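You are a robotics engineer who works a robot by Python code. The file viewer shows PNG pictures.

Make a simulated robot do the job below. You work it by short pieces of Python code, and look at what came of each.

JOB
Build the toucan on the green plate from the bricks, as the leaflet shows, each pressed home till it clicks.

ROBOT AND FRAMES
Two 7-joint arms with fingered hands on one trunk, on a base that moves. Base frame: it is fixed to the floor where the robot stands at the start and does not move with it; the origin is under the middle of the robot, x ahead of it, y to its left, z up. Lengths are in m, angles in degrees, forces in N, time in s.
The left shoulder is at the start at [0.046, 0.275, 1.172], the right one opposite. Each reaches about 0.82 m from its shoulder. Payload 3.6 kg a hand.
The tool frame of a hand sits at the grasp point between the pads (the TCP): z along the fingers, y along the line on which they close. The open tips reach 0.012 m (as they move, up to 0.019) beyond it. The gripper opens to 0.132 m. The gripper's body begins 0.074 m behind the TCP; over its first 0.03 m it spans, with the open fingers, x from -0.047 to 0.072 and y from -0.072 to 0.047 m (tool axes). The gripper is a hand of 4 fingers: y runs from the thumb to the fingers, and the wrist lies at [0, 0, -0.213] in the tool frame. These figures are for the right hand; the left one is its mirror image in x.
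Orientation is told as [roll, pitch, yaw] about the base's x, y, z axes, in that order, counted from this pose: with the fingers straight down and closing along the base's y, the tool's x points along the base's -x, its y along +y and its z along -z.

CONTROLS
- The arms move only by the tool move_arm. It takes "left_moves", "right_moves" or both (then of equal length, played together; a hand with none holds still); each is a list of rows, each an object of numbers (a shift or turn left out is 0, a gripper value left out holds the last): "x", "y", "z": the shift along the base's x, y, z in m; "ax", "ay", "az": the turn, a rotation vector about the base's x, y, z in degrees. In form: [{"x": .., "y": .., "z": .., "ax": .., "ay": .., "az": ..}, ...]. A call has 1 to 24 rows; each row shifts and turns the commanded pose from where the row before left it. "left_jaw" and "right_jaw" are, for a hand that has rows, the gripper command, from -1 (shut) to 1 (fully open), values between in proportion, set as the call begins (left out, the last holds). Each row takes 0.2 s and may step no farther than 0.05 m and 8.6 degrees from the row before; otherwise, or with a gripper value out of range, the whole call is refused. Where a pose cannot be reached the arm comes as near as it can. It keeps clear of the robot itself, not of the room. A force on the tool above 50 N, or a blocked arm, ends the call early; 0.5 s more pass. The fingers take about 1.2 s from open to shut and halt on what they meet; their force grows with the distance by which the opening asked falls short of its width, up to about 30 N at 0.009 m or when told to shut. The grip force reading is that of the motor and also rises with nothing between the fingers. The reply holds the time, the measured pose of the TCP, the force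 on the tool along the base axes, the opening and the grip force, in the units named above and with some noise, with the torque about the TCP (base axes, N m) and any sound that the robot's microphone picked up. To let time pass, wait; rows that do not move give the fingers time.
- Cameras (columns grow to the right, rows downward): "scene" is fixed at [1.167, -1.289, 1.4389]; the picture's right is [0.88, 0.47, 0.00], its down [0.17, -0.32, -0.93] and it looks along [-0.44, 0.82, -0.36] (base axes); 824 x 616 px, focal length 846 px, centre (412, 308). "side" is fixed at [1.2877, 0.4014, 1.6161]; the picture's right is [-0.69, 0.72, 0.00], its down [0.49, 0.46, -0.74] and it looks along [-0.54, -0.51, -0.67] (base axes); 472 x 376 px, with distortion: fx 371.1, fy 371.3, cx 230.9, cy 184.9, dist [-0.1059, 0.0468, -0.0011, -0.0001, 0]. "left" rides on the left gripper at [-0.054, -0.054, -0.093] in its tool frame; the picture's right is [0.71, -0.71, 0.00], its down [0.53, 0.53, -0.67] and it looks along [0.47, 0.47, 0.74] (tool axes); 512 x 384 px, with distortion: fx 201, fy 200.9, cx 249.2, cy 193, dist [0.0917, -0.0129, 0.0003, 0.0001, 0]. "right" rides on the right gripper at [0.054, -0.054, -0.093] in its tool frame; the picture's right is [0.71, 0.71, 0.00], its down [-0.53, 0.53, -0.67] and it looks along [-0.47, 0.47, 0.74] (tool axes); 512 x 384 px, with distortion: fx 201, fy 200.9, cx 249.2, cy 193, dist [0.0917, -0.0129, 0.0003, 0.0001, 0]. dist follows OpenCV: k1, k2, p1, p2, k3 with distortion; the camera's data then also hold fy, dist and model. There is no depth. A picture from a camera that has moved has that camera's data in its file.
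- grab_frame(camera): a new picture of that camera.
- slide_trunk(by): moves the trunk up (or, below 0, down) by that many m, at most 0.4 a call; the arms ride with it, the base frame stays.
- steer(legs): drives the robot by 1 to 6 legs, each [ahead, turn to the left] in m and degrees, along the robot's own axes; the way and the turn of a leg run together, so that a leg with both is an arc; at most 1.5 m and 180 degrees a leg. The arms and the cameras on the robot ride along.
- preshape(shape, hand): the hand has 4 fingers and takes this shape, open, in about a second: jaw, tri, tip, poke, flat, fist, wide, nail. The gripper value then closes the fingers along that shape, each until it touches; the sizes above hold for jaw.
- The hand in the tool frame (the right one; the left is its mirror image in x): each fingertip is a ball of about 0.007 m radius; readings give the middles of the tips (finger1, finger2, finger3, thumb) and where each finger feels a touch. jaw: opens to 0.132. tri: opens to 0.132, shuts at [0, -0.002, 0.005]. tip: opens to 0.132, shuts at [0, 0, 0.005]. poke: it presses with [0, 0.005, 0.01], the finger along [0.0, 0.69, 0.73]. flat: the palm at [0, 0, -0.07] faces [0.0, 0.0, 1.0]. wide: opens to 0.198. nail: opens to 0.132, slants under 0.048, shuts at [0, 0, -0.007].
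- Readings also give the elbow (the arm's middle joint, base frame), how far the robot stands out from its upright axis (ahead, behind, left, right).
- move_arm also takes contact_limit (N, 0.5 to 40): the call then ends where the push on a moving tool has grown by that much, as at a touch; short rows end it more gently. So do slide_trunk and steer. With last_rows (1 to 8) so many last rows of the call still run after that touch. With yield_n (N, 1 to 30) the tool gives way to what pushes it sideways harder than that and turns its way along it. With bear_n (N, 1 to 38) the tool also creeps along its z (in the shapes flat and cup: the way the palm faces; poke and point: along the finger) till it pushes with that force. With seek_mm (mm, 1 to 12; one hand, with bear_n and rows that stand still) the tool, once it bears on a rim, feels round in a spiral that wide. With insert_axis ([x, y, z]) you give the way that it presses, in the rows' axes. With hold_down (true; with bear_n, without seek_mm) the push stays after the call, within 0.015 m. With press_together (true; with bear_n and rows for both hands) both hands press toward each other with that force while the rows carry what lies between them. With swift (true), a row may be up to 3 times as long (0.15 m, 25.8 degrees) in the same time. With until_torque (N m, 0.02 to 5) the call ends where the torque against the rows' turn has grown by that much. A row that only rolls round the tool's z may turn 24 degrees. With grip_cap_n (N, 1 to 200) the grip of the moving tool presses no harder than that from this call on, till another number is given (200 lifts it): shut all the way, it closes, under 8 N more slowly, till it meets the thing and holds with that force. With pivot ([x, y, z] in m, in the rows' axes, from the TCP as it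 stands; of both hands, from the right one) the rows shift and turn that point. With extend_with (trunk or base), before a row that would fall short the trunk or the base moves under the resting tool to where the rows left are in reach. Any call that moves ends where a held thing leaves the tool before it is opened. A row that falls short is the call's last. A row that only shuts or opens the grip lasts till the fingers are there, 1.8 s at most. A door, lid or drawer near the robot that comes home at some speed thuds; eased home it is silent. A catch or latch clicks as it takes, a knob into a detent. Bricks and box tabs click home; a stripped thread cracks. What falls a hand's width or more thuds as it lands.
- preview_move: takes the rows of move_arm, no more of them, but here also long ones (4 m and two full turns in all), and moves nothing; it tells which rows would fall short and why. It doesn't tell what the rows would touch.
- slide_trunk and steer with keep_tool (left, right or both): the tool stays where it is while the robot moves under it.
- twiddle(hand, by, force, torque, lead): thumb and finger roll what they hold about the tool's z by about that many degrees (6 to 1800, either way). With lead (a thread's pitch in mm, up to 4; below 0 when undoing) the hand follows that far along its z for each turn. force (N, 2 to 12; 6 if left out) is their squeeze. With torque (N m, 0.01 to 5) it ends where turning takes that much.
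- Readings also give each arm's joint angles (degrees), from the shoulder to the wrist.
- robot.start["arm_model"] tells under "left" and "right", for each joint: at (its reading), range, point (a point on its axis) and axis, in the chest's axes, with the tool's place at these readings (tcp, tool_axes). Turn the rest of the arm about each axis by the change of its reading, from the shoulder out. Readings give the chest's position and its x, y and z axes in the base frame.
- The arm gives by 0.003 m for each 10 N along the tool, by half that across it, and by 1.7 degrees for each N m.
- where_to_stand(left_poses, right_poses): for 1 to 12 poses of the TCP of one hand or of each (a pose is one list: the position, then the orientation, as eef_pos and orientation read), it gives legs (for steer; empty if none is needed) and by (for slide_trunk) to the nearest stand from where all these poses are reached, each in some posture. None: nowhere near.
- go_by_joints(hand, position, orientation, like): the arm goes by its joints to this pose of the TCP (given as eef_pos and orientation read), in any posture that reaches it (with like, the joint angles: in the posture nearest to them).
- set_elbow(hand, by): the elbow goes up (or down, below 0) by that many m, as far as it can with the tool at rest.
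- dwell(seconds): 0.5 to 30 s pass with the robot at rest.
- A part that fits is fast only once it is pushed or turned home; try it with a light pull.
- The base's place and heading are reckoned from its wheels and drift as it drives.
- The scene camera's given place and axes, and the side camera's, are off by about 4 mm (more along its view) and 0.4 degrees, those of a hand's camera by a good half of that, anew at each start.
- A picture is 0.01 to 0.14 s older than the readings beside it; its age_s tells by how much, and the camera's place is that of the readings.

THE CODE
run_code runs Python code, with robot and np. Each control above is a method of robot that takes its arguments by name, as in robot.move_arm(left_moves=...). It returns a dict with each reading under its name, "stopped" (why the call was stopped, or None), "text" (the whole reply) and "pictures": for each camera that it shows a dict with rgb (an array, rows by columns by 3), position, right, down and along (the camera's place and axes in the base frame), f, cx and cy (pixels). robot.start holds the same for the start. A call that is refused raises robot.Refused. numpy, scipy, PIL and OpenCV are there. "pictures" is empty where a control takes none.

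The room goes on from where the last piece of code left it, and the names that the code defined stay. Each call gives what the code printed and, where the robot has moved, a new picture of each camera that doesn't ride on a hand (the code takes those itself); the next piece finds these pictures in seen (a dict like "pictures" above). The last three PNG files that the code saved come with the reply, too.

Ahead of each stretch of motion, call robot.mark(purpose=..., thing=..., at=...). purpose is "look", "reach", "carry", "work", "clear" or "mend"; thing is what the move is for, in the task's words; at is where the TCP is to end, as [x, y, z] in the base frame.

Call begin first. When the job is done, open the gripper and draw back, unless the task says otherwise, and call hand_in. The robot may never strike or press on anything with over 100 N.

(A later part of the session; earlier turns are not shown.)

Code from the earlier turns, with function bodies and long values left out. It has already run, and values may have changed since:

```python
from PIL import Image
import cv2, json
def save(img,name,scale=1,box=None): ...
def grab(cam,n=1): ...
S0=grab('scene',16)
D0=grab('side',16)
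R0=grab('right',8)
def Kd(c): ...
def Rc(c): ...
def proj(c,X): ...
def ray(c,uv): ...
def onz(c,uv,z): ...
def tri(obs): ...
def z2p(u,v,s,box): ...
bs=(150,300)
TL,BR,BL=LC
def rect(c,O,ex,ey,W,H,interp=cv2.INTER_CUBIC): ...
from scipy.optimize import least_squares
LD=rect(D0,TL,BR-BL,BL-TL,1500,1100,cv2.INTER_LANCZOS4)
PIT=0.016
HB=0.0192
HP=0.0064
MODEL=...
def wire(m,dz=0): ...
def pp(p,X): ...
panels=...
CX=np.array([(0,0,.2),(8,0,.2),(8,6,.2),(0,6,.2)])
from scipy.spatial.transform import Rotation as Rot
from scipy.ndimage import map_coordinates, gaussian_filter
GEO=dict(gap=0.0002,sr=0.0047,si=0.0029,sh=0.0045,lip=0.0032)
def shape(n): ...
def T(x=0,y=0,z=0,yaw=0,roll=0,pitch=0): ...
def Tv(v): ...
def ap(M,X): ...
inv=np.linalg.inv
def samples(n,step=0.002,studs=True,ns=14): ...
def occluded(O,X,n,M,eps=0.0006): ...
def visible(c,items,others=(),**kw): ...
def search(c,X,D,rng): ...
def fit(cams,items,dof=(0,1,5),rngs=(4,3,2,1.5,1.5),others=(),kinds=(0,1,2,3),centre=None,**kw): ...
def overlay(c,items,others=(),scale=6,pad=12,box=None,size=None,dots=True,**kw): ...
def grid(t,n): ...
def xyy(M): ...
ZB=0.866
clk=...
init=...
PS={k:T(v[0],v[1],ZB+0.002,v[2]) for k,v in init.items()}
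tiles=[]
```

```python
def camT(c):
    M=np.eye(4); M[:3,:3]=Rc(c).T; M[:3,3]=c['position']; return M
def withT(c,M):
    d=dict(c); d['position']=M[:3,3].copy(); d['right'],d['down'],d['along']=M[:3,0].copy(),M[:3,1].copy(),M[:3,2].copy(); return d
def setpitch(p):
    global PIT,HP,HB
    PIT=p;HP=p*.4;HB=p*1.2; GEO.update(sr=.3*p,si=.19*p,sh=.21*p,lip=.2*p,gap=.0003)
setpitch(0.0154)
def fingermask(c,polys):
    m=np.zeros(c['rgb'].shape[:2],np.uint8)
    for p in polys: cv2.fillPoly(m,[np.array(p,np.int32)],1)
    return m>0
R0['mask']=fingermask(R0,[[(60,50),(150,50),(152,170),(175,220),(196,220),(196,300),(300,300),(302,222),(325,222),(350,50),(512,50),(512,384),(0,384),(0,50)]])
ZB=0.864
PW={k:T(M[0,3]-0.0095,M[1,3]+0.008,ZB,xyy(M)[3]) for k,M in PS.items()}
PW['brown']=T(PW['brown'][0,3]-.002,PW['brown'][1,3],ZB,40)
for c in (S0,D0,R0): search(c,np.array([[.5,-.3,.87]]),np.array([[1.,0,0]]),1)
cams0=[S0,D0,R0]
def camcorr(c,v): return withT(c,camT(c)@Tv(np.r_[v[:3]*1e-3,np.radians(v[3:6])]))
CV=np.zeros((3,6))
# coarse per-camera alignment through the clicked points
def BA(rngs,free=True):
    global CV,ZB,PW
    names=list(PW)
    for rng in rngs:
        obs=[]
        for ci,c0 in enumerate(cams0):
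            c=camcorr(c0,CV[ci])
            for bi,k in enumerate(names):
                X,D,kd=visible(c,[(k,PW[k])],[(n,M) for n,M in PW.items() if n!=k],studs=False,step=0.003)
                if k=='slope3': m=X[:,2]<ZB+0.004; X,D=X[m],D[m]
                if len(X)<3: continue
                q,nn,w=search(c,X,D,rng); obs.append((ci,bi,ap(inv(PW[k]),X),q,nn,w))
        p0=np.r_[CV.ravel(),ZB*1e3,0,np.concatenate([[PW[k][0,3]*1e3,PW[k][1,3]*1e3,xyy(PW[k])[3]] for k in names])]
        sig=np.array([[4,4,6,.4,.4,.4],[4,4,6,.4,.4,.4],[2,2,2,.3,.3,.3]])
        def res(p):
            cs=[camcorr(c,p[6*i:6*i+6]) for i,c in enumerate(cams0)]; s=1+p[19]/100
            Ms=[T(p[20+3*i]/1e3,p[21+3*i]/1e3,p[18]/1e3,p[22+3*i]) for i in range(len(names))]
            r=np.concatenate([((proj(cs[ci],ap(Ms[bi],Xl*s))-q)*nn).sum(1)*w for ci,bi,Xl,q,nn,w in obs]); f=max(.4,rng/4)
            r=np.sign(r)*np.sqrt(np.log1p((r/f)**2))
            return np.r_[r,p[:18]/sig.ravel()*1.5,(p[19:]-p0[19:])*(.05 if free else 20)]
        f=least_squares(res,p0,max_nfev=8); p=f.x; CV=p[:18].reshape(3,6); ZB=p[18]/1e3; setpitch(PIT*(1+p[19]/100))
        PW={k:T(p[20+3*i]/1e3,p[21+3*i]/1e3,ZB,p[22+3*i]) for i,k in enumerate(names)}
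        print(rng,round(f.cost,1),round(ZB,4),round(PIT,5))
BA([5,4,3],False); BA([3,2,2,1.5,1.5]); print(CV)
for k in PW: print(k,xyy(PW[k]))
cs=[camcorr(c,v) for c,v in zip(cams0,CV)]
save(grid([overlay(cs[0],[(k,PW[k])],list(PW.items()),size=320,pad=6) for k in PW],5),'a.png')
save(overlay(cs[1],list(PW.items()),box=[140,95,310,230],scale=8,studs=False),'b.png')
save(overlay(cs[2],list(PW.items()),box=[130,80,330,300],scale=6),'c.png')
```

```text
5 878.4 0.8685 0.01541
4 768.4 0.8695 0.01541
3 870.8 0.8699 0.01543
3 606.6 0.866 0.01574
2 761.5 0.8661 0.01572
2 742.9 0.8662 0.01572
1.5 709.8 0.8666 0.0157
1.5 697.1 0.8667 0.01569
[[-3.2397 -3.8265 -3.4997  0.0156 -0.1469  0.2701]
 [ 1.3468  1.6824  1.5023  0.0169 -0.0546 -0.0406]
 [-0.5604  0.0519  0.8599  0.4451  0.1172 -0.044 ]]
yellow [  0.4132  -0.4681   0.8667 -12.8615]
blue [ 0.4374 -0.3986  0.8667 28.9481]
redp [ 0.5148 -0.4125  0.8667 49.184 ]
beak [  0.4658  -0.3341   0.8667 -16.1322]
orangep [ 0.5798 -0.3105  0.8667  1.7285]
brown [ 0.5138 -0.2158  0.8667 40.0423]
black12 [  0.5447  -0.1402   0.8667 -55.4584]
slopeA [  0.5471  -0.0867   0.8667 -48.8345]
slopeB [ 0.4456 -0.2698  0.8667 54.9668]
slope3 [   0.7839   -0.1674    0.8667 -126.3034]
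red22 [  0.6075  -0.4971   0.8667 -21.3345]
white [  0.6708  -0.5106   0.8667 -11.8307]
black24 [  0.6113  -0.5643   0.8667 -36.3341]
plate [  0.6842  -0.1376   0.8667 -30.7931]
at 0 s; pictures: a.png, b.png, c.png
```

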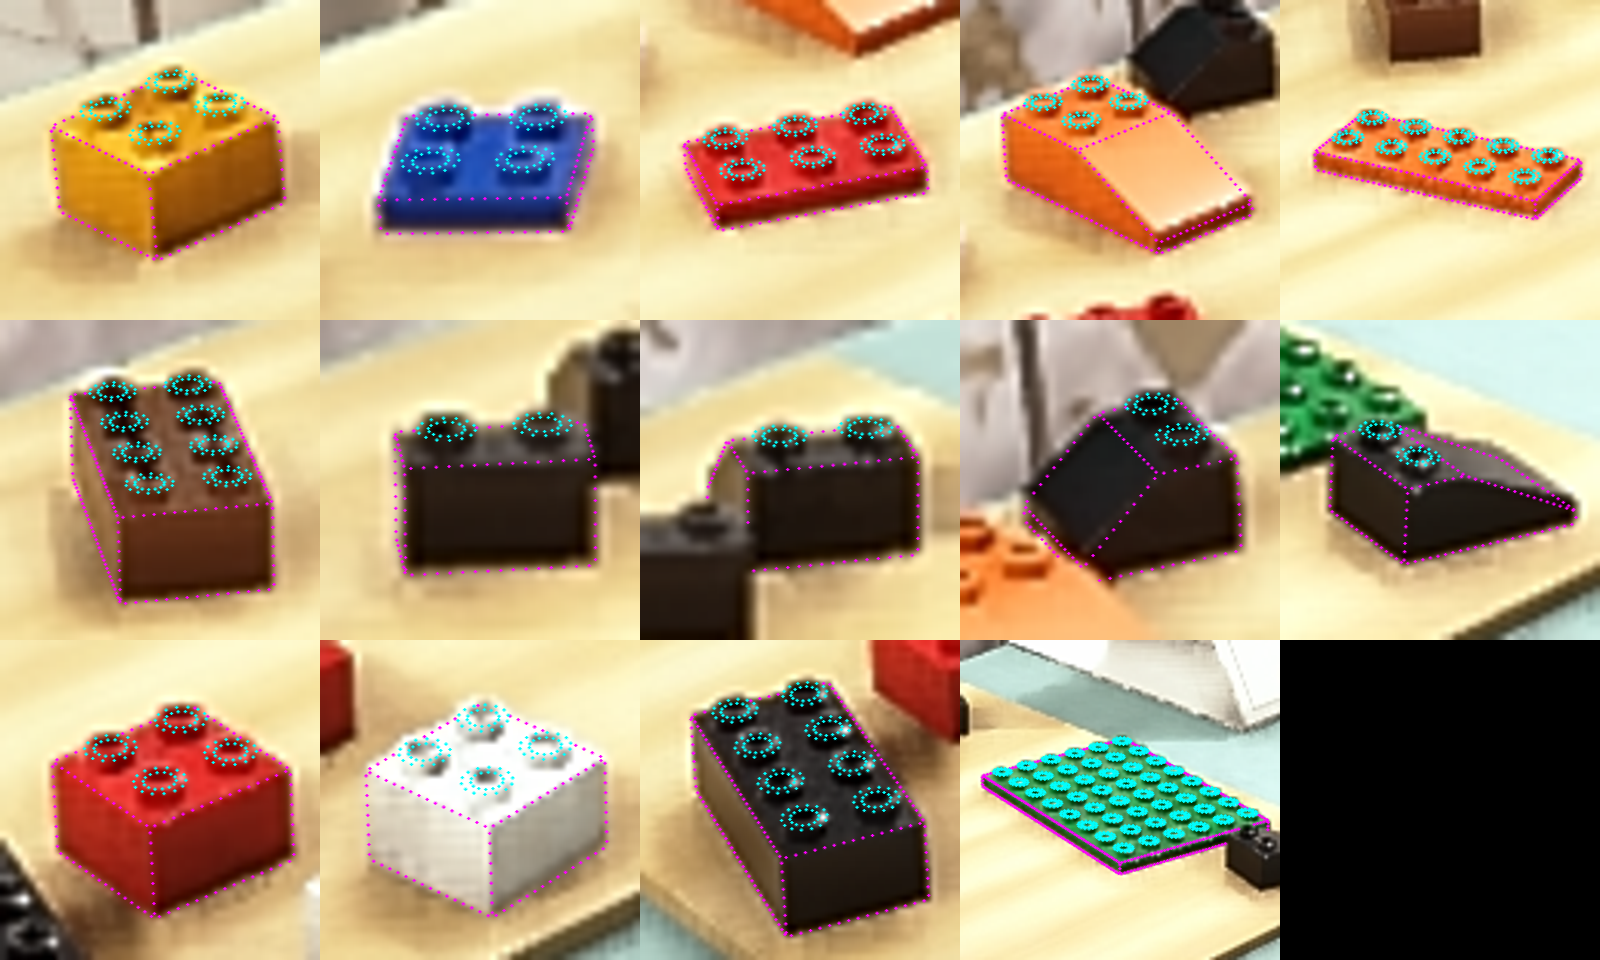

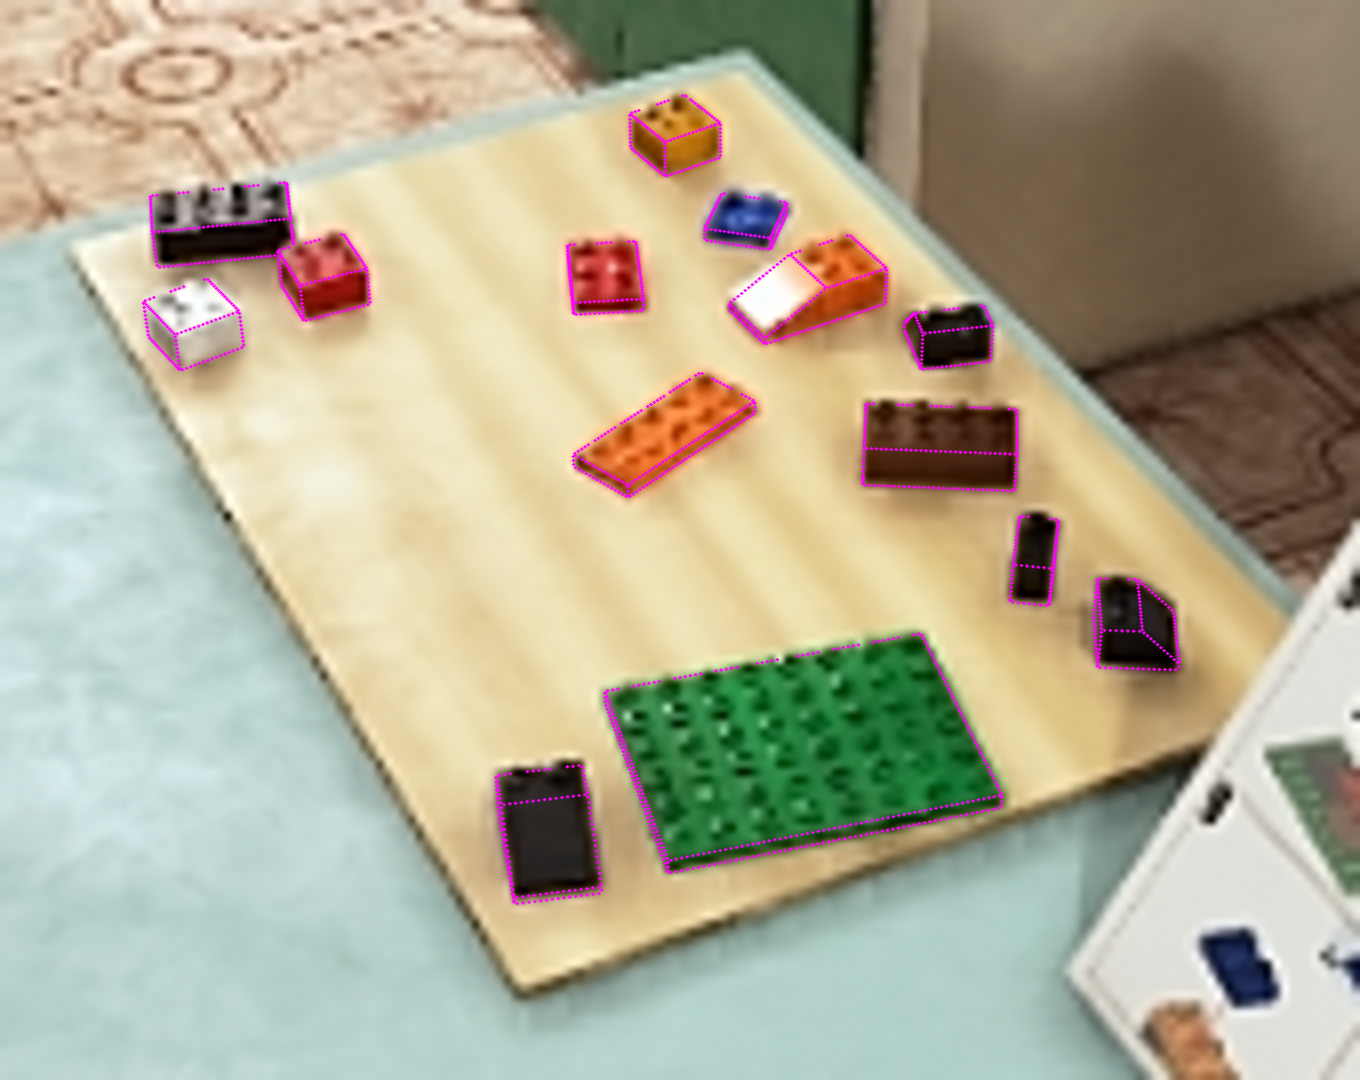

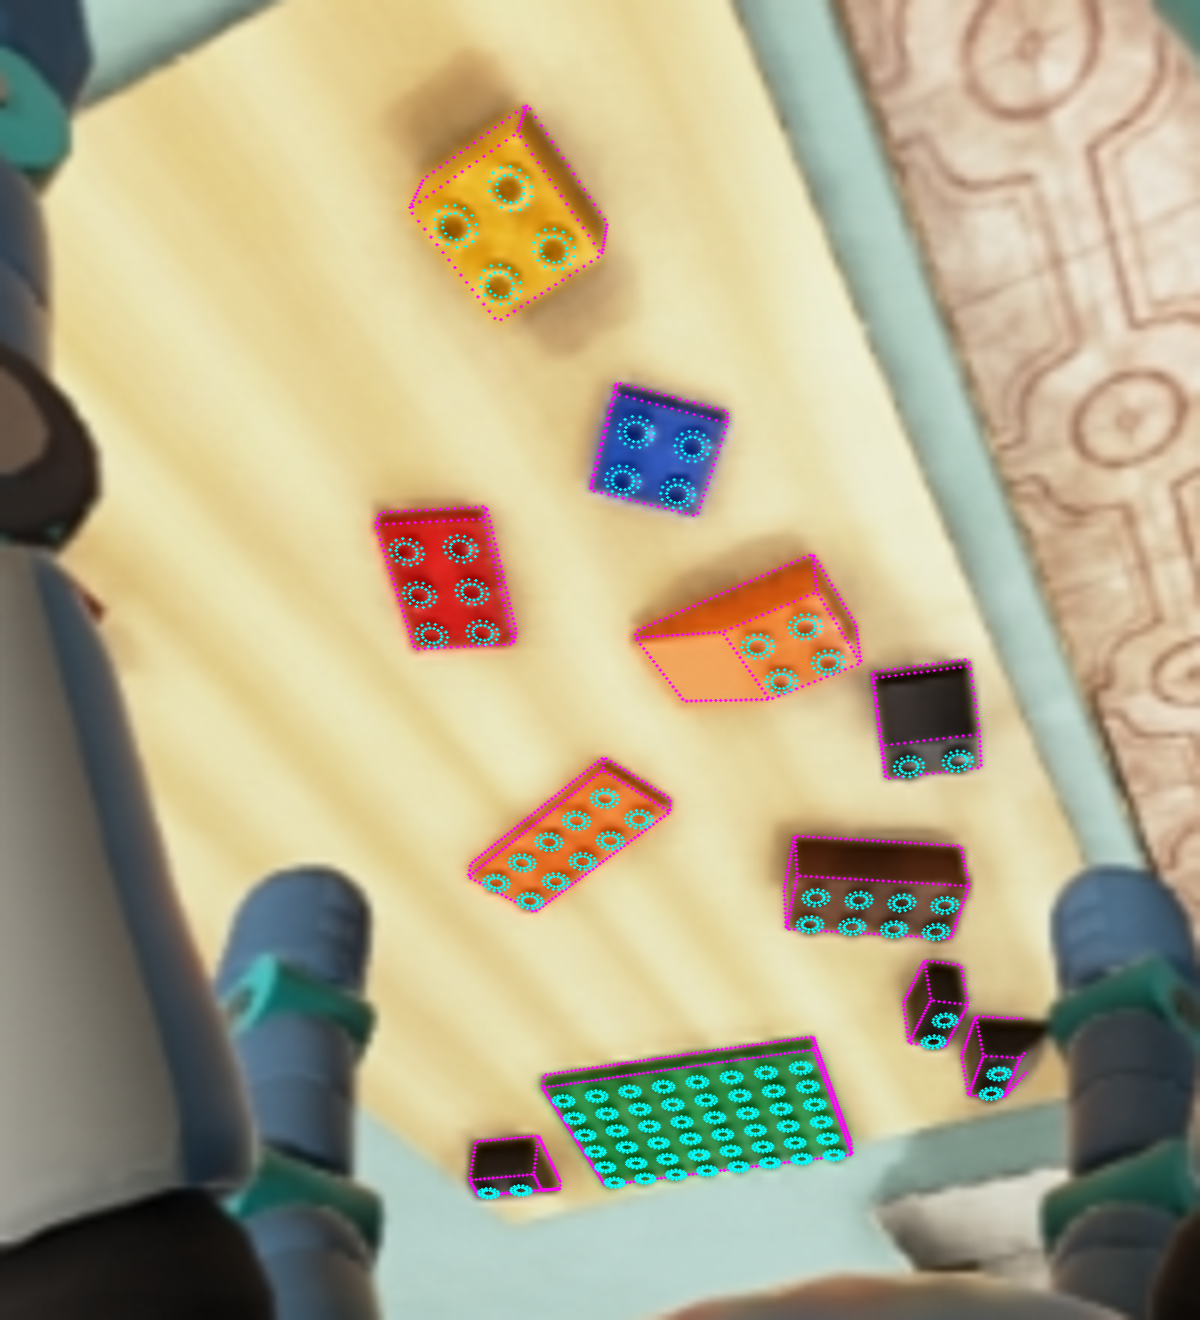

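```python
Sc,Dc,Rc0=cs
print('table corners',onz(Sc,[(139,417),(448,308),(368,612)],ZB-0.006))
print('side table',onz(Dc,[(232,101),(91,138),(300,170)],ZB-0.006))
Lc=robot.start['pictures']['left']
for z in (0.05,0.15,0.25): print(z,onz(Lc,[(277,45),(295,14),(227,100),(243,100),(338,118),(285,158)],z)[:,:2].round(3).tolist())
print('leaflet foot',onz(Sc,[(449,307),(526,336),(659,282)],ZB-0.006))
def gp(k,yaw,dz=0.018): return [float(PW[k][0,3]),float(PW[k][1,3]),ZB+dz,0,0,yaw]
poses=[gp('brown',-50),gp('slope3',-126),gp('redp',-41),gp('black24',-36),gp('white',-12),gp('slopeA',-49),gp('yellow',-13),gp('slopeB',55),gp('plate',-31,.02),gp('plate',-31,.17),gp('blue',-61),gp('plate',59,.04)]
r=robot.where_to_stand(right_poses=poses); print({k:v for k,v in r.items() if k!='pictures'})
r=robot.where_to_stand(right_poses=[poses[1]]); print(r['text'])
r=robot.where_to_stand(right_poses=[poses[8]]); print(r['text'])
save(S0['rgb'],'a.png',3,(60,250,420,616))
```

```text
table corners [[ 0.3135 -0.5275  0.8607]
 [ 0.5209  0.0635  0.8607]
 [ 0.8097 -0.721   0.8607]]
side table [[ 0.314  -0.5196  0.8607]
 [ 0.8492 -0.7077  0.8607]
 [ 0.4816 -0.0623  0.8607]]
0.05 [[0.22, -0.104], [0.243, -0.218], [0.232, 0.229], [0.172, 0.168], [-0.278, -0.137], [-0.273, 0.232]]
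0.15 [[0.236, -0.104], [0.257, -0.208], [0.247, 0.2], [0.192, 0.144], [-0.219, -0.134], [-0.214, 0.202]]
0.25 [[0.252, -0.105], [0.271, -0.199], [0.262, 0.17], [0.212, 0.12], [-0.159, -0.132], [-0.155, 0.173]]
leaflet foot [[0.5203 0.0691 0.8607]
 [0.7009 0.0037 0.8607]
 [0.843  0.3943 0.8607]]
{'stopped': None, 'text': 'legs: [[0.0, 26.6], [0.1677, 0.0], [0.0, 3.4]]\nby: 0.1', 'legs': [[0.0, 26.6], [0.1677, 0.0], [0.0, 3.4]], 'by': 0.1}
legs: [[0.0, 26.6], [0.1677, 0.0], [0.0, 3.4]]
by: 0.0
legs: [[0.0, 26.6], [0.1677, 0.0], [0.0, -11.6]]
by: 0.0
at 0 s; pictures: scene, side, a.png
```

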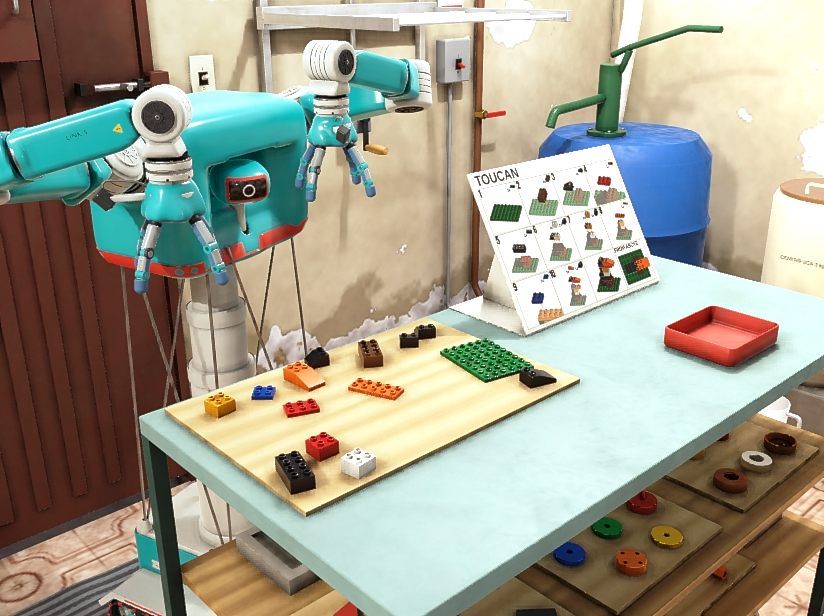

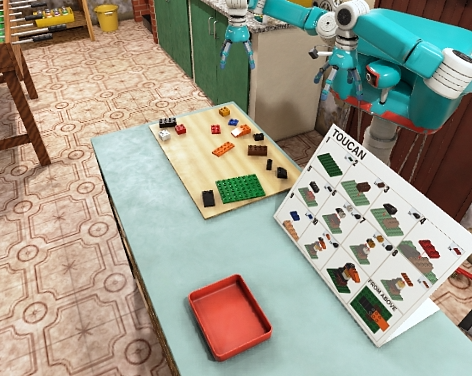

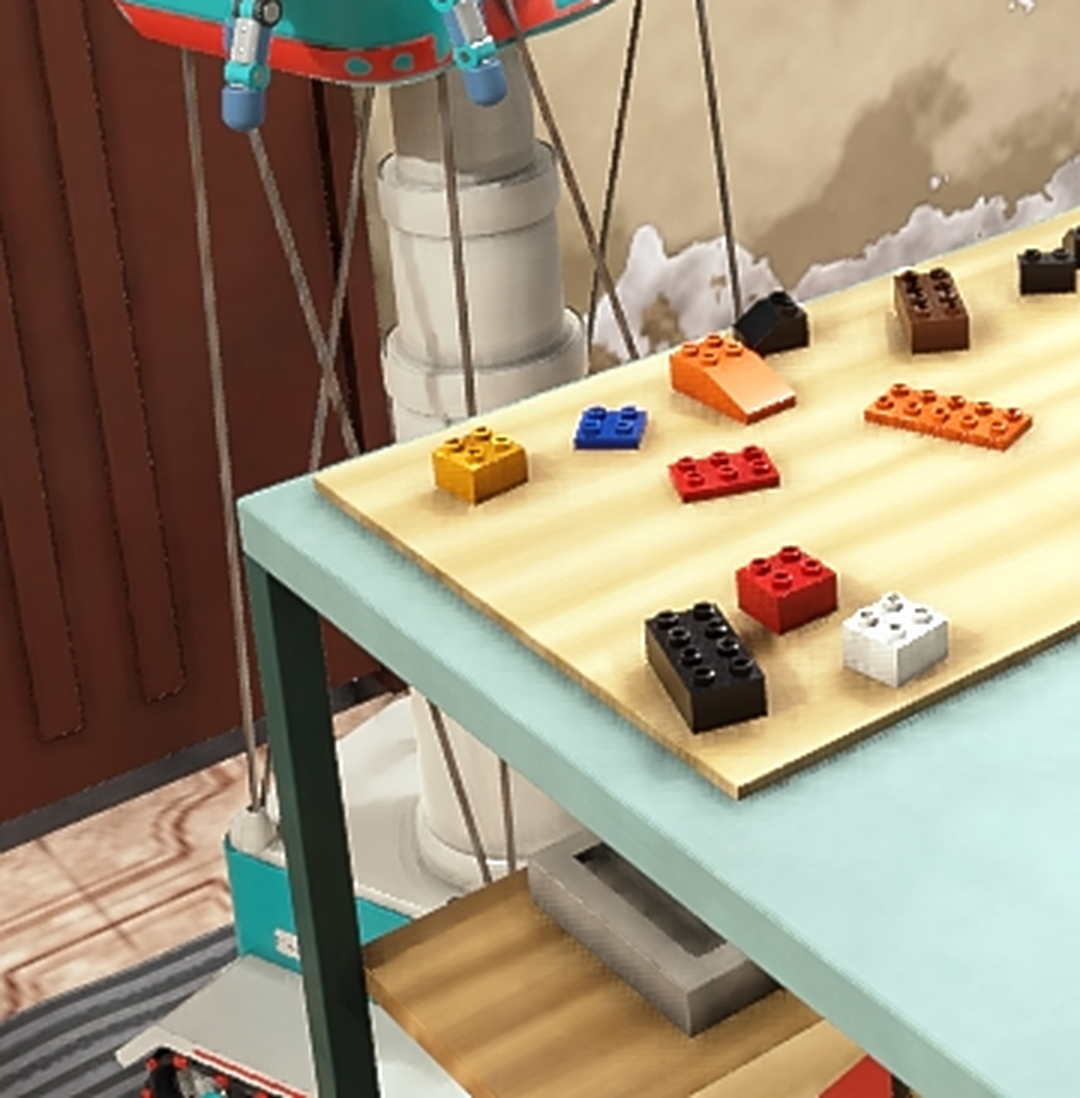

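```python
AM=robot.start['arm_model']
def fk(q,hand='right'):
    m=AM[hand]; M=np.eye(4); pts=[]
    for i in range(7):
        a=np.array(m['axis'][i]);a=a/np.linalg.norm(a); p=np.array(m['point'][i]); pts.append(ap(M,p))
        R=cv2.Rodrigues(a*np.radians(q[i]-m['at'][i]))[0]; J=np.eye(4); J[:3,:3]=R; J[:3,3]=p-R@p; M=M@J
    E=np.eye(4); E[:3,:3]=np.array(m['tool_axes']).T; E[:3,3]=m['tcp']; return M@E,np.array(pts)
R00=np.diag([-1.,1,-1])
def toolT(pos,ori):
    M=np.eye(4); M[:3,:3]=Rot.from_euler('xyz',ori,degrees=True).as_matrix()@R00; M[:3,3]=pos; return M
CH0=np.eye(4); CH0[:3,:3]=np.array(robot.start['chest axes']).T; CH0[:3,3]=robot.start['chest position']
print((CH0@fk(AM['right']['at'])[0]).round(3))
RNG=np.array(AM['right']['range']); mid=RNG.mean(1); half=(RNG[:,1]-RNG[:,0])/2
def ik(Mt,CH,q0,w=0.003):
    Ml=inv(CH)@Mt
    def res(q):
        M,_=fk(q); return np.r_[(M[:3,3]-Ml[:3,3])*10,cv2.Rodrigues(M[:3,:3]@Ml[:3,:3].T)[0].ravel()*2,w*10*((q-mid)/half)**4,(q-q0)*2e-5]
    f=least_squares(res,np.clip(q0,RNG[:,0]+1,RNG[:,1]-1),bounds=(RNG[:,0],RNG[:,1]),max_nfev=60); return f.x,np.linalg.norm(f.fun[:3])*100,np.degrees(np.linalg.norm(f.fun[3:6])/2)
def chest(leg,by):
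    d,th=leg; t=np.radians(th); x,y=(d*np.sin(t)/t,d*(1-np.cos(t))/t) if th else (d,0)
    return T(x,y,by,th)@CH0,(x,y,th)
tests={'brown':gp('brown',-50),'brown+':gp('brown',40),'slope3':gp('slope3',-126),'slope3hi':gp('slope3',-126,.08),'redp':gp('redp',-41,.012),'redp+':gp('redp',49,.012),'black24':gp('black24',-36),'white':gp('white',-12),'slopeA':gp('slopeA',-49),'b12':gp('black12',-55),'yellow':gp('yellow',-13),'blue':gp('blue',-61),'beak':gp('beak',-16),'slopeB':gp('slopeB',55),'slopeB-':gp('slopeB',-125),'plate':gp('plate',-31,.02),'platehi':gp('plate',-31,.17),'plate-121':gp('plate',-121,.04),'plate59':gp('plate',59,.04)}
for leg,by in [((0.13,25),0.1),((0.13,15),0.1),((0.13,15),0.18)]:
    CH,b=chest(leg,by); print(leg,by,np.round(b,3))
    for k,p in tests.items():
        q,e,a=ik(toolT(p[:3],p[3:]),CH,np.array(AM['right']['at'])); print('  %-9s'%k,q.round(0),round(e,1),round(a,1),'margin',np.minimum(q-RNG[:,0],RNG[:,1]-q).min().round(0),'elbow',ap(CH,fk(q)[1][3]).round(2))
```

```text
[[-1.    -0.001 -0.     0.355]
 [-0.001  1.    -0.001 -0.458]
 [ 0.    -0.    -1.     1.073]
 [ 0.     0.     0.     1.   ]]
(0.13, 25) 0.1 [ 0.126  0.028 25.   ]
  brown     [  6.  82. -36. 135.  61. -74.  39.] 0.0 0.0 margin 9.0 elbow [ 0.44 -0.48  1.19]
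  brown+    [  7.  83. -37. 135.  61. -74. -51.] 0.0 0.0 margin 9.0 elbow [ 0.44 -0.48  1.19]
  slope3    [ 58.  63. -72.  70.  88. -70.  79.] 0.0 0.0 margin 45.0 elbow [ 0.57 -0.33  1.2 ]
  slope3hi  [ 67.  69. -78.  76.  94. -72.  81.] 0.0 0.0 margin 43.0 elbow [ 0.57 -0.34  1.24]
  redp      [ -0. 114. -60. 120.  84. -25.  -4.] 0.0 0.0 margin 24.0 elbow [ 0.41 -0.48  1.35]
  redp+     [ -2. 114. -59. 120.  84. -25. -94.] 0.0 0.0 margin 24.0 elbow [ 0.41 -0.48  1.35]
  black24   [-31.  93.  -8.  74. 108. -54. -60.] 0.0 0.0 margin 35.0 elbow [ 0.38 -0.51  1.26]
  white     [ -8.  87. -17.  72.  96. -64. -75.] 0.0 0.0 margin 51.0 elbow [ 0.41 -0.5   1.22]
  slopeA    [ 57.  68. -82. 125.  67. -70.  57.] 0.0 0.0 margin 19.0 elbow [ 0.56 -0.35  1.21]
  b12       [ 47.  77. -75. 129.  65. -69.  56.] 0.0 0.0 margin 15.0 elbow [ 0.52 -0.41  1.21]
  yellow    [ -4. 122. -80. 126.  31.  -5.  10.] 0.0 0.0 margin 18.0 elbow [ 0.4  -0.47  1.39]
  blue      [ -9. 120. -63. 134.  44. -18.  54.] 0.0 0.0 margin 10.0 elbow [ 0.41 -0.47  1.38]
  beak      [-22. 113. -35. 136.  56. -35.   6.] 0.1 0.0 margin 8.0 elbow [ 0.42 -0.48  1.34]
  slopeB    [-28.  87. -14. 143.  53. -67. -68.] 0.1 0.0 margin 1.0 elbow [ 0.36 -0.52  1.23]
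  slopeB-   [-30.  82. -10. 143.  53. -71. 109.] 0.1 0.0 margin 1.0 elbow [ 0.35 -0.52  1.21]
  plate     [ 57.  71. -76.  99.  81. -67.   7.] 0.0 0.0 margin 45.0 elbow [ 0.55 -0.37  1.22]
  platehi   [ 80.  82. -84. 107.  97. -76.   6.] 0.0 0.0 margin 37.0 elbow [ 0.54 -0.38  1.32]
  plate-121 [ 59.  73. -77. 101.  83. -68.  97.] 0.0 0.0 margin 43.0 elbow [ 0.55 -0.37  1.23]
  plate59   [ 60.  73. -78. 101.  83. -68. -83.] 0.0 0.0 margin 43.0 elbow [ 0.55 -0.37  1.23]
(0.13, 15) 0.1 [ 0.129  0.017 15.   ]
  brown     [ 49.  76. -76. 128.  65. -69.  42.] 0.0 0.0 margin 16.0 elbow [ 0.45 -0.47  1.21]
  brown+    [ 49.  76. -76. 128.  65. -69. -48.] 0.0 0.0 margin 16.0 elbow [ 0.45 -0.47  1.21]
  slope3    [ 67.  43. -74.  50.  86. -73.  71.] 0.0 0.0 margin 42.0 elbow [ 0.54 -0.3   1.18]
  slope3hi  [ 75.  49. -81.  58.  94. -75.  74.] 0.0 0.0 margin 40.0 elbow [ 0.55 -0.32  1.23]
  redp      [ -0.  98. -36. 117.  79. -53.  -6.] 0.0 0.0 margin 27.0 elbow [ 0.33 -0.54  1.27]
  redp+     [ -1.  97. -36. 117.  79. -53. -96.] 0.0 0.0 margin 27.0 elbow [ 0.33 -0.54  1.27]
  black24   [  8.  86. -31.  73.  94. -65. -54.] 0.0 0.0 margin 50.0 elbow [ 0.35 -0.54  1.22]
  white     [ 30.  81. -49.  68.  93. -67. -72.] 0.0 0.0 margin 48.0 elbow [ 0.4  -0.51  1.21]
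  slopeA    [ 67.  54. -87. 114.  71. -70.  51.] 0.0 0.0 margin 30.0 elbow [ 0.53 -0.36  1.2 ]
  b12       [ 62.  63. -84. 119.  70. -70.  53.] 0.0 0.0 margin 25.0 elbow [ 0.51 -0.41  1.21]
  yellow    [ -3. 117. -60. 126.  73. -23. -31.] 0.0 0.0 margin 18.0 elbow [ 0.32 -0.52  1.37]
  blue      [-18. 108. -31. 131.  67. -41.  30.] 0.0 0.0 margin 13.0 elbow [ 0.32 -0.54  1.32]
  beak      [ -7.  88. -25. 132.  64. -67. -13.] 0.0 0.0 margin 12.0 elbow [ 0.32 -0.55  1.22]
  slopeB    [  6.  79. -38. 139.  57. -78. -71.] 0.1 0.0 margin 5.0 elbow [ 0.34 -0.53  1.17]
  slopeB-   [  4.  77. -34. 139.  57. -80. 108.] 0.1 0.0 margin 5.0 elbow [ 0.34 -0.53  1.16]
  plate     [ 67.  54. -81.  86.  83. -69.   2.] 0.0 0.0 margin 46.0 elbow [ 0.53 -0.36  1.2 ]
  platehi   [ 87.  64. -88.  95.  99. -77.   3.] 0.0 0.0 margin 38.0 elbow [ 0.53 -0.37  1.31]
  plate-121 [ 69.  56. -82.  88.  85. -70.  93.] 0.0 0.0 margin 45.0 elbow [ 0.53 -0.36  1.22]
  plate59   [ 70.  56. -83.  88.  85. -70. -87.] 0.0 0.0 margin 45.0 elbow [ 0.53 -0.36  1.22]
(0.13, 15) 0.18 [ 0.129  0.017 15.   ]
  brown     [ 39.  67. -75. 117.  56. -65.  39.] 0.0 0.0 margin 27.0 elbow [ 0.44 -0.46  1.23]
  brown+    [ 39.  68. -76. 117.  56. -65. -51.] 0.0 0.0 margin 27.0 elbow [ 0.44 -0.46  1.23]
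  slope3    [ 61.  30. -66.  29.  79. -68.  60.] 0.0 0.0 margin 27.0 elbow [ 0.53 -0.25  1.21]
  slope3hi  [ 66.  41. -75.  47.  86. -72.  70.] 0.0 0.0 margin 43.0 elbow [ 0.54 -0.29  1.25]
  redp      [ -1.  82. -38. 106.  68. -54.  -8.] 0.0 0.0 margin 38.0 elbow [ 0.32 -0.54  1.27]
  redp+     [  3.  85. -44. 107.  69. -52. -97.] 0.0 0.0 margin 37.0 elbow [ 0.33 -0.54  1.28]
  black24   [ 11.  74. -33.  62.  87. -62. -58.] 0.0 0.0 margin 53.0 elbow [ 0.36 -0.52  1.23]
  white     [ 27.  69. -45.  55.  86. -64. -77.] 0.0 0.0 margin 51.0 elbow [ 0.41 -0.48  1.23]
  slopeA    [ 55.  47. -84. 104.  62. -69.  47.] 0.0 0.0 margin 40.0 elbow [ 0.51 -0.35  1.22]
  b12       [ 50.  55. -81. 109.  60. -67.  49.] 0.0 0.0 margin 35.0 elbow [ 0.49 -0.4   1.22]
  yellow    [ -3. 101. -61. 116.  61. -28. -25.] 0.0 0.0 margin 28.0 elbow [ 0.32 -0.55  1.36]
  blue      [ -5.  92. -48. 121.  56. -45.  30.] 0.0 0.0 margin 23.0 elbow [ 0.32 -0.55  1.31]
  beak      [  4.  81. -47. 122.  54. -59. -11.] 0.0 0.0 margin 22.0 elbow [ 0.34 -0.54  1.26]
  slopeB    [ 15.  75. -60. 128.  47. -66. -68.] 0.0 0.0 margin 16.0 elbow [ 0.37 -0.51  1.23]
  slopeB-   [  5.  70. -46. 128.  46. -73. 105.] 0.0 0.0 margin 16.0 elbow [ 0.34 -0.52  1.2 ]
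  plate     [ 57.  46. -77.  75.  75. -66.  -2.] 0.0 0.0 margin 49.0 elbow [ 0.52 -0.34  1.22]
  platehi   [ 76.  60. -84.  92.  90. -73.   4.] 0.0 0.0 margin 42.0 elbow [ 0.53 -0.37  1.34]
  plate-121 [ 59.  48. -78.  78.  77. -67.  89.] 0.0 0.0 margin 48.0 elbow [ 0.52 -0.35  1.24]
  plate59   [ 60.  49. -79.  78.  77. -66. -90.] 0.0 0.0 margin 49.0 elbow [ 0.52 -0.35  1.24]
at 0 s; pictures: none, as the robot has not moved
```

```python
def show(r,keys=('time','stopped','right_eef_pos','right_orientation','right_ft_force','right_moment','right_width','right_grasp_force','right_fingertips','right_joint angles')):
    print(' | '.join('%s: %s'%(k.replace('right_',''),np.round(r[k],4).tolist() if isinstance(r[k],(list,np.ndarray)) else r[k]) for k in keys if k in r))
robot.mark(purpose='reach',thing='brown brick',at=[0.514,-0.216,0.882])
r=robot.slide_trunk(by=0.14); show(r)
r=robot.steer(legs=[[0.12,15]]); print(r['text'])
r=robot.preshape(shape='tip',hand='right'); print(r['text'])
R1=grab('right',3); print({a:b for a,b in R1.items() if a not in('rgb','all')})
save(R1['rgb'],'a.png',3)
```

```text
time: 2.3 | stopped: None | eef_pos: [0.3547, -0.4571, 1.2106] | orientation: [0.1, 0.0, 0.1] | ft_force: [-0.8, 0.4, 0.5] | moment: [0.0, -0.01, 0.0] | width: 0.1317 | grasp_force: 0.0 | fingertips: [[0.0722, 0.0009, 0.0047], [-0.0001, 0.0717, 0.0056], [-0.0719, 0.0004, 0.0052], [0.0002, -0.0733, 0.0055]] | joint angles: [38.3, 91.1, -14.0, 110.5, 102.4, -109.2, -56.7]
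time: 4.2
left_eef_pos: [0.4704, 0.0448, 1.246]
left_orientation: [0.0, 0.0, 14.7]
left_ft_force: [0.2, 0.3, 0.2]
left_moment: [0.01, 0.0, -0.01]
left_width: 0.1321
left_grasp_force: 0.0
left_shape: jaw
left_fingertips: [[-0.0729, 0.0002, 0.0046], [-0.0003, 0.0727, 0.0044], [0.0734, 0.0001, 0.0048], [0.0003, -0.0732, 0.0047]]
left_joint angles: [107.0, 19.0, -63.8, 86.9, -73.7, 99.3, 2.8]
left_elbow: [0.3886, 0.3161, 1.4032]
right_eef_pos: [0.5786, -0.3429, 1.2122]
right_orientation: [0.0, -0.1, 14.9]
right_ft_force: [1.5, 0.5, 0.4]
right_moment: [0.0, -0.03, 0.01]
right_width: 0.1317
right_grasp_force: 0.0
right_shape: jaw
right_fingertips: [[0.0722, 0.0009, 0.0047], [-0.0001, 0.0717, 0.0056], [-0.0719, 0.0004, 0.0052], [0.0002, -0.0733, 0.0055]]
right_joint angles: [38.4, 91.0, -14.0, 110.5, 102.5, -109.3, -56.5]
right_elbow: [0.3766, -0.5259, 1.3254]
trunk travel left (down, up): [-0.563, 0.113]
robot x, y, heading: [0.1202, 0.0063, 14.7]
stands out: [0.433, 0.256, 0.344, 0.646]
chest position: [0.1202, 0.0078, 1.2856]
chest axes: [[0.9668, 0.2556, -0.0023], [-0.2556, 0.9668, -0.0001], [0.0022, 0.0006, 1.0]]
time: 5.1
left_eef_pos: [0.4724, 0.0454, 1.2445]
left_orientation: [0.0, 0.1, 14.8]
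left_ft_force: [0.5, -0.3, 0.6]
left_moment: [-0.01, -0.03, -0.03]
left_width: 0.1321
left_grasp_force: 0.0
left_shape: jaw
left_fingertips: [[-0.0729, 0.0002, 0.0046], [-0.0003, 0.0727, 0.0044], [0.0734, 0.0001, 0.0048], [0.0003, -0.0732, 0.0047]]
left_joint angles: [106.9, 19.0, -63.8, 86.9, -73.7, 99.3, 2.8]
left_elbow: [0.3852, 0.3175, 1.4063]
right_eef_pos: [0.579, -0.3425, 1.211]
right_orientation: [0.0, 0.0, 14.9]
right_ft_force: [-0.2, 0.0, 0.4]
right_moment: [-0.03, 0.0, -0.01]
right_width: 0.1318
right_grasp_force: 0.1
right_shape: tip
right_fingertips: [[0.0943, -0.0001, -0.008], [-0.0001, 0.0717, 0.0056], [-0.0939, -0.0001, -0.0083], [0.0002, -0.0733, 0.0055]]
right_joint angles: [38.1, 91.2, -13.9, 110.7, 102.5, -109.1, -56.6]
right_elbow: [0.3778, -0.5291, 1.3268]
trunk travel left (down, up): [-0.563, 0.113]
robot x, y, heading: [0.12, 0.0062, 14.8]
stands out: [0.458, 0.259, 0.344, 0.647]
chest position: [0.12, 0.0088, 1.2844]
chest axes: [[0.9664, 0.2569, -0.0036], [-0.2569, 0.9664, 0.0], [0.0035, 0.0009, 1.0]]
{'position': array([ 0.541 , -0.408 ,  1.3041]), 'right': array([-0.8659,  0.5001, -0.0002]), 'down': array([0.3725, 0.6452, 0.667 ]), 'along': array([ 0.3337,  0.5775, -0.745 ]), 'f': 201.0, 'cx': 249.2, 'cy': 193.0, 'fy': 200.9, 'dist': array([ 0.0917, -0.0129,  0.0003,  0.0001,  0.    ]), 'model': 'radial', 'age_s': 0.041}
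at 5 s; pictures: scene, side, a.png
```

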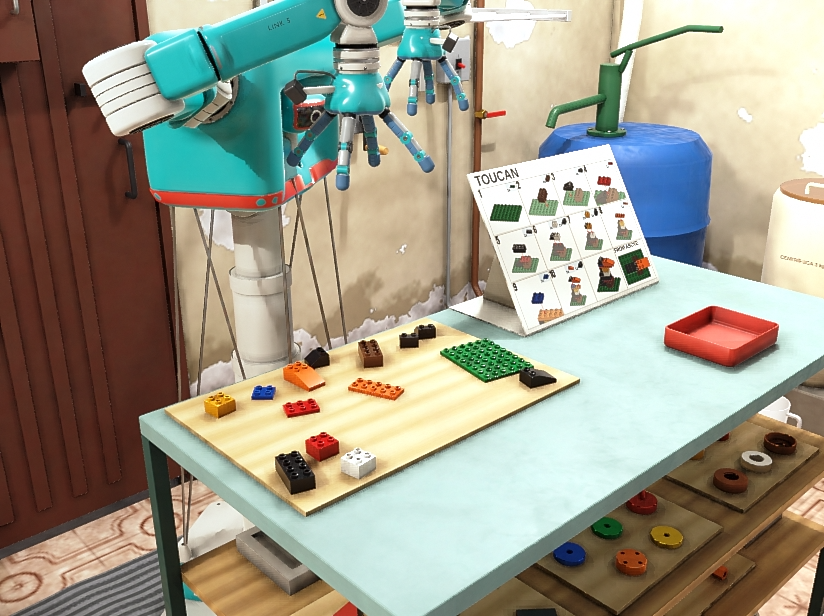

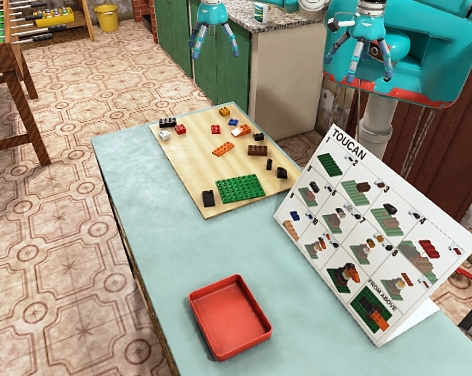

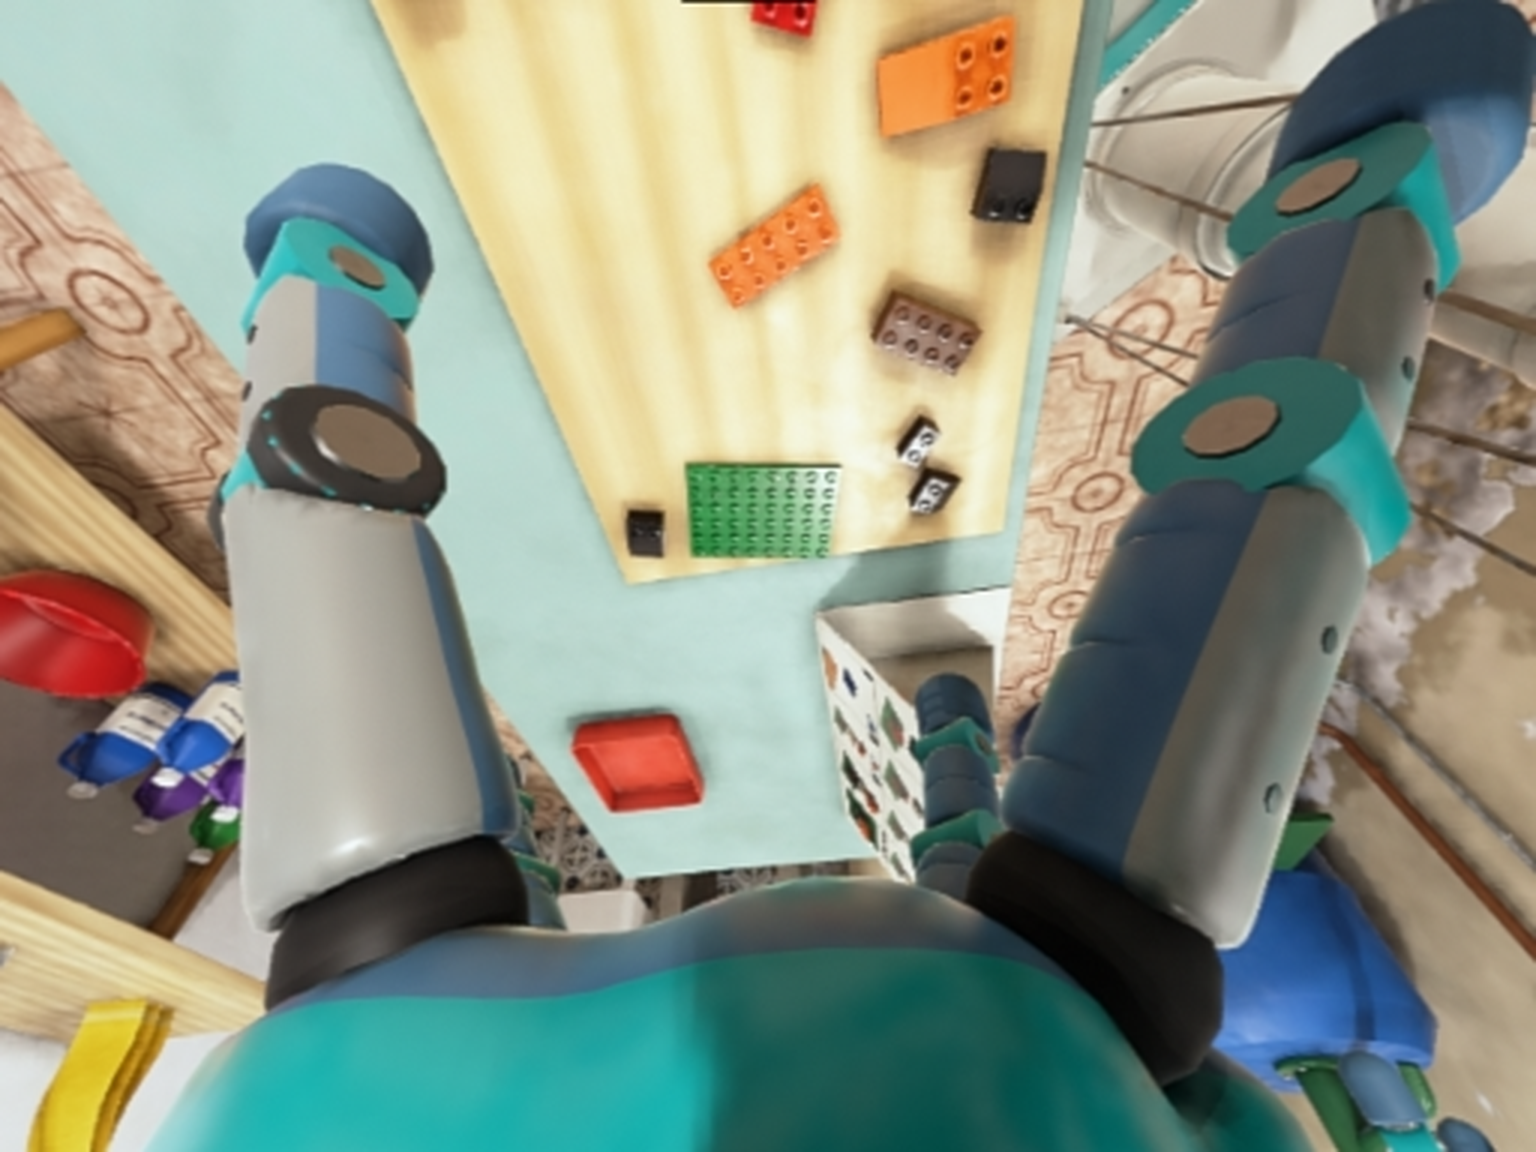

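```python
CAMOFF=np.eye(4); 
def nominal_cam():
    a=np.array([-0.4729,0.4729,0.7435]); r=np.array([1,1,0])/np.sqrt(2); a/=np.linalg.norm(a); d=np.cross(a,r)
    M=np.eye(4); M[:3,0]=r;M[:3,1]=d;M[:3,2]=a;M[:3,3]=[0.054,-0.054,-0.093]; return M
CAMOFF=nominal_cam()
def tcp_of(c): return camT(c)@inv(CAMOFF)
def ori(M): return Rot.from_matrix(M[:3,:3]@R00.T).as_euler('xyz',degrees=True)
def pr(M): return np.r_[M[:3,3],ori(M)]
print(pr(tcp_of(R0)),pr(tcp_of(R1)))
LOG=[]
def jaw(w): return float(np.clip(w/0.066-1,-1,1))
def rows_between(Ms):
    out=[]
    for A,B in zip(Ms[:-1],Ms[1:]):
        d=B[:3,3]-A[:3,3]; w=np.degrees(Rot.from_matrix(B[:3,:3]@A[:3,:3].T).as_rotvec())
        out.append(dict(zip(('x','y','z','ax','ay','az'),[float(round(v,6)) for v in np.r_[d,w]])))
    return out
def path(A,B,up=0,down=0,vmax=0.04,wmax=8.0,nmin=2):
    """smooth Bezier from A to B; leaves upward by 'up', arrives from above by 'down'"""
    p0,p3=A[:3,3],B[:3,3]; p1=p0+[0,0,up] if up else p0+(p3-p0)/3; p2=p3+[0,0,down] if down else p0+2*(p3-p0)/3
    oa,ob=ori(A),ori(B)
    t=np.linspace(0,1,400)[:,None]; Pp=(1-t)**3*p0+3*(1-t)**2*t*p1+3*(1-t)*t*t*p2+t**3*p3
    s=(3*t*t-2*t**3) if (up or down) else t; O=oa+(ob-oa)*s
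    cost=np.r_[0,np.cumsum(np.maximum(np.linalg.norm(np.diff(Pp,axis=0),axis=1)/vmax,np.linalg.norm(np.diff(O,axis=0),axis=1)/wmax))]
    for n in range(nmin,25):
        wgt=np.ones(n)
        if n>=4: wgt[0]=.55;wgt[-1]=.4;wgt[-2]=.8
        if cost[-1]/wgt.sum()<=1.0: break
    u=np.r_[0,np.cumsum(wgt)]/wgt.sum()*cost[-1]
    return [toolT([np.interp(x,cost,Pp[:,i]) for i in range(3)],[np.interp(x,cost,O[:,i]) for i in range(3)]) for x in u]
def mv(Ms,**kw):
    r=robot.move_arm(right_moves=rows_between(Ms),**kw); LOG.append(r); show(r)
    extra=[l for l in r['text'].split('\n') if not l.startswith(('left_','right_eef','right_ori','right_ft','right_mom','right_wid','right_grasp','right_sha','right_fingertips','right_joint','right_elbow','time','trunk','robot x','stands','chest'))]
    if extra: print('  >>',extra)
    return r
def prev(Ms): print(robot.preview_move(right_moves=rows_between(Ms))['text'])
A=tcp_of(R1); B=toolT([PW['brown'][0,3],PW['brown'][1,3],ZB+0.065],[0,0,-50])
Ms=path(A,B,down=0.1); print(len(Ms)); prev(Ms)
robot.mark(purpose='reach',thing='brown brick',at=[0.514,-0.216,0.885])
r=mv(Ms,right_jaw=jaw(0.055))
R2=grab('right',3); print(pr(tcp_of(R2)),pr(B)); print(r['chest position'],r['chest axes'])
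save(R2['rgb'],'a.png',3)
```

```text
[ 0.355  -0.4575  1.0723  0.0014  0.0045 -0.0015] [ 0.5791 -0.3421  1.2109 -0.1025  0.087  14.9911]
12
every row is in reach
right fingertips at the last pose, as now bent (base frame): [[0.453, -0.144, 0.942], [0.569, -0.17, 0.929], [0.574, -0.289, 0.942], [0.458, -0.263, 0.929]]
time: 8.6 | stopped: None | eef_pos: [0.5125, -0.2158, 0.934] | orientation: [0.1, -0.1, -50.0] | ft_force: [0.3, -0.1, 0.1] | moment: [0.01, 0.04, 0.0] | width: 0.0542 | grasp_force: 0.0 | fingertips: [[0.0937, -0.0003, -0.007], [0.0002, 0.0343, 0.0066], [-0.0926, 0.0001, -0.0071], [0.0, -0.0342, 0.005]] | joint angles: [25.4, 64.7, -42.9, 126.2, 62.7, -89.7, 32.4]
  >> ["right joints allow a turn about the tool's z of: [160.0, -210.0]"]
[  0.5124  -0.2155   0.935    0.1336  -0.1441 -50.0317] [  0.5138  -0.2158   0.9317   0.       0.     -50.    ]
[0.1213, 0.0092, 1.2819] [[0.9668, 0.2557, -0.0041], [-0.2557, 0.9668, 0.0001], [0.004, 0.001, 1.0]]
at 9 s; pictures: scene, side, a.png
```

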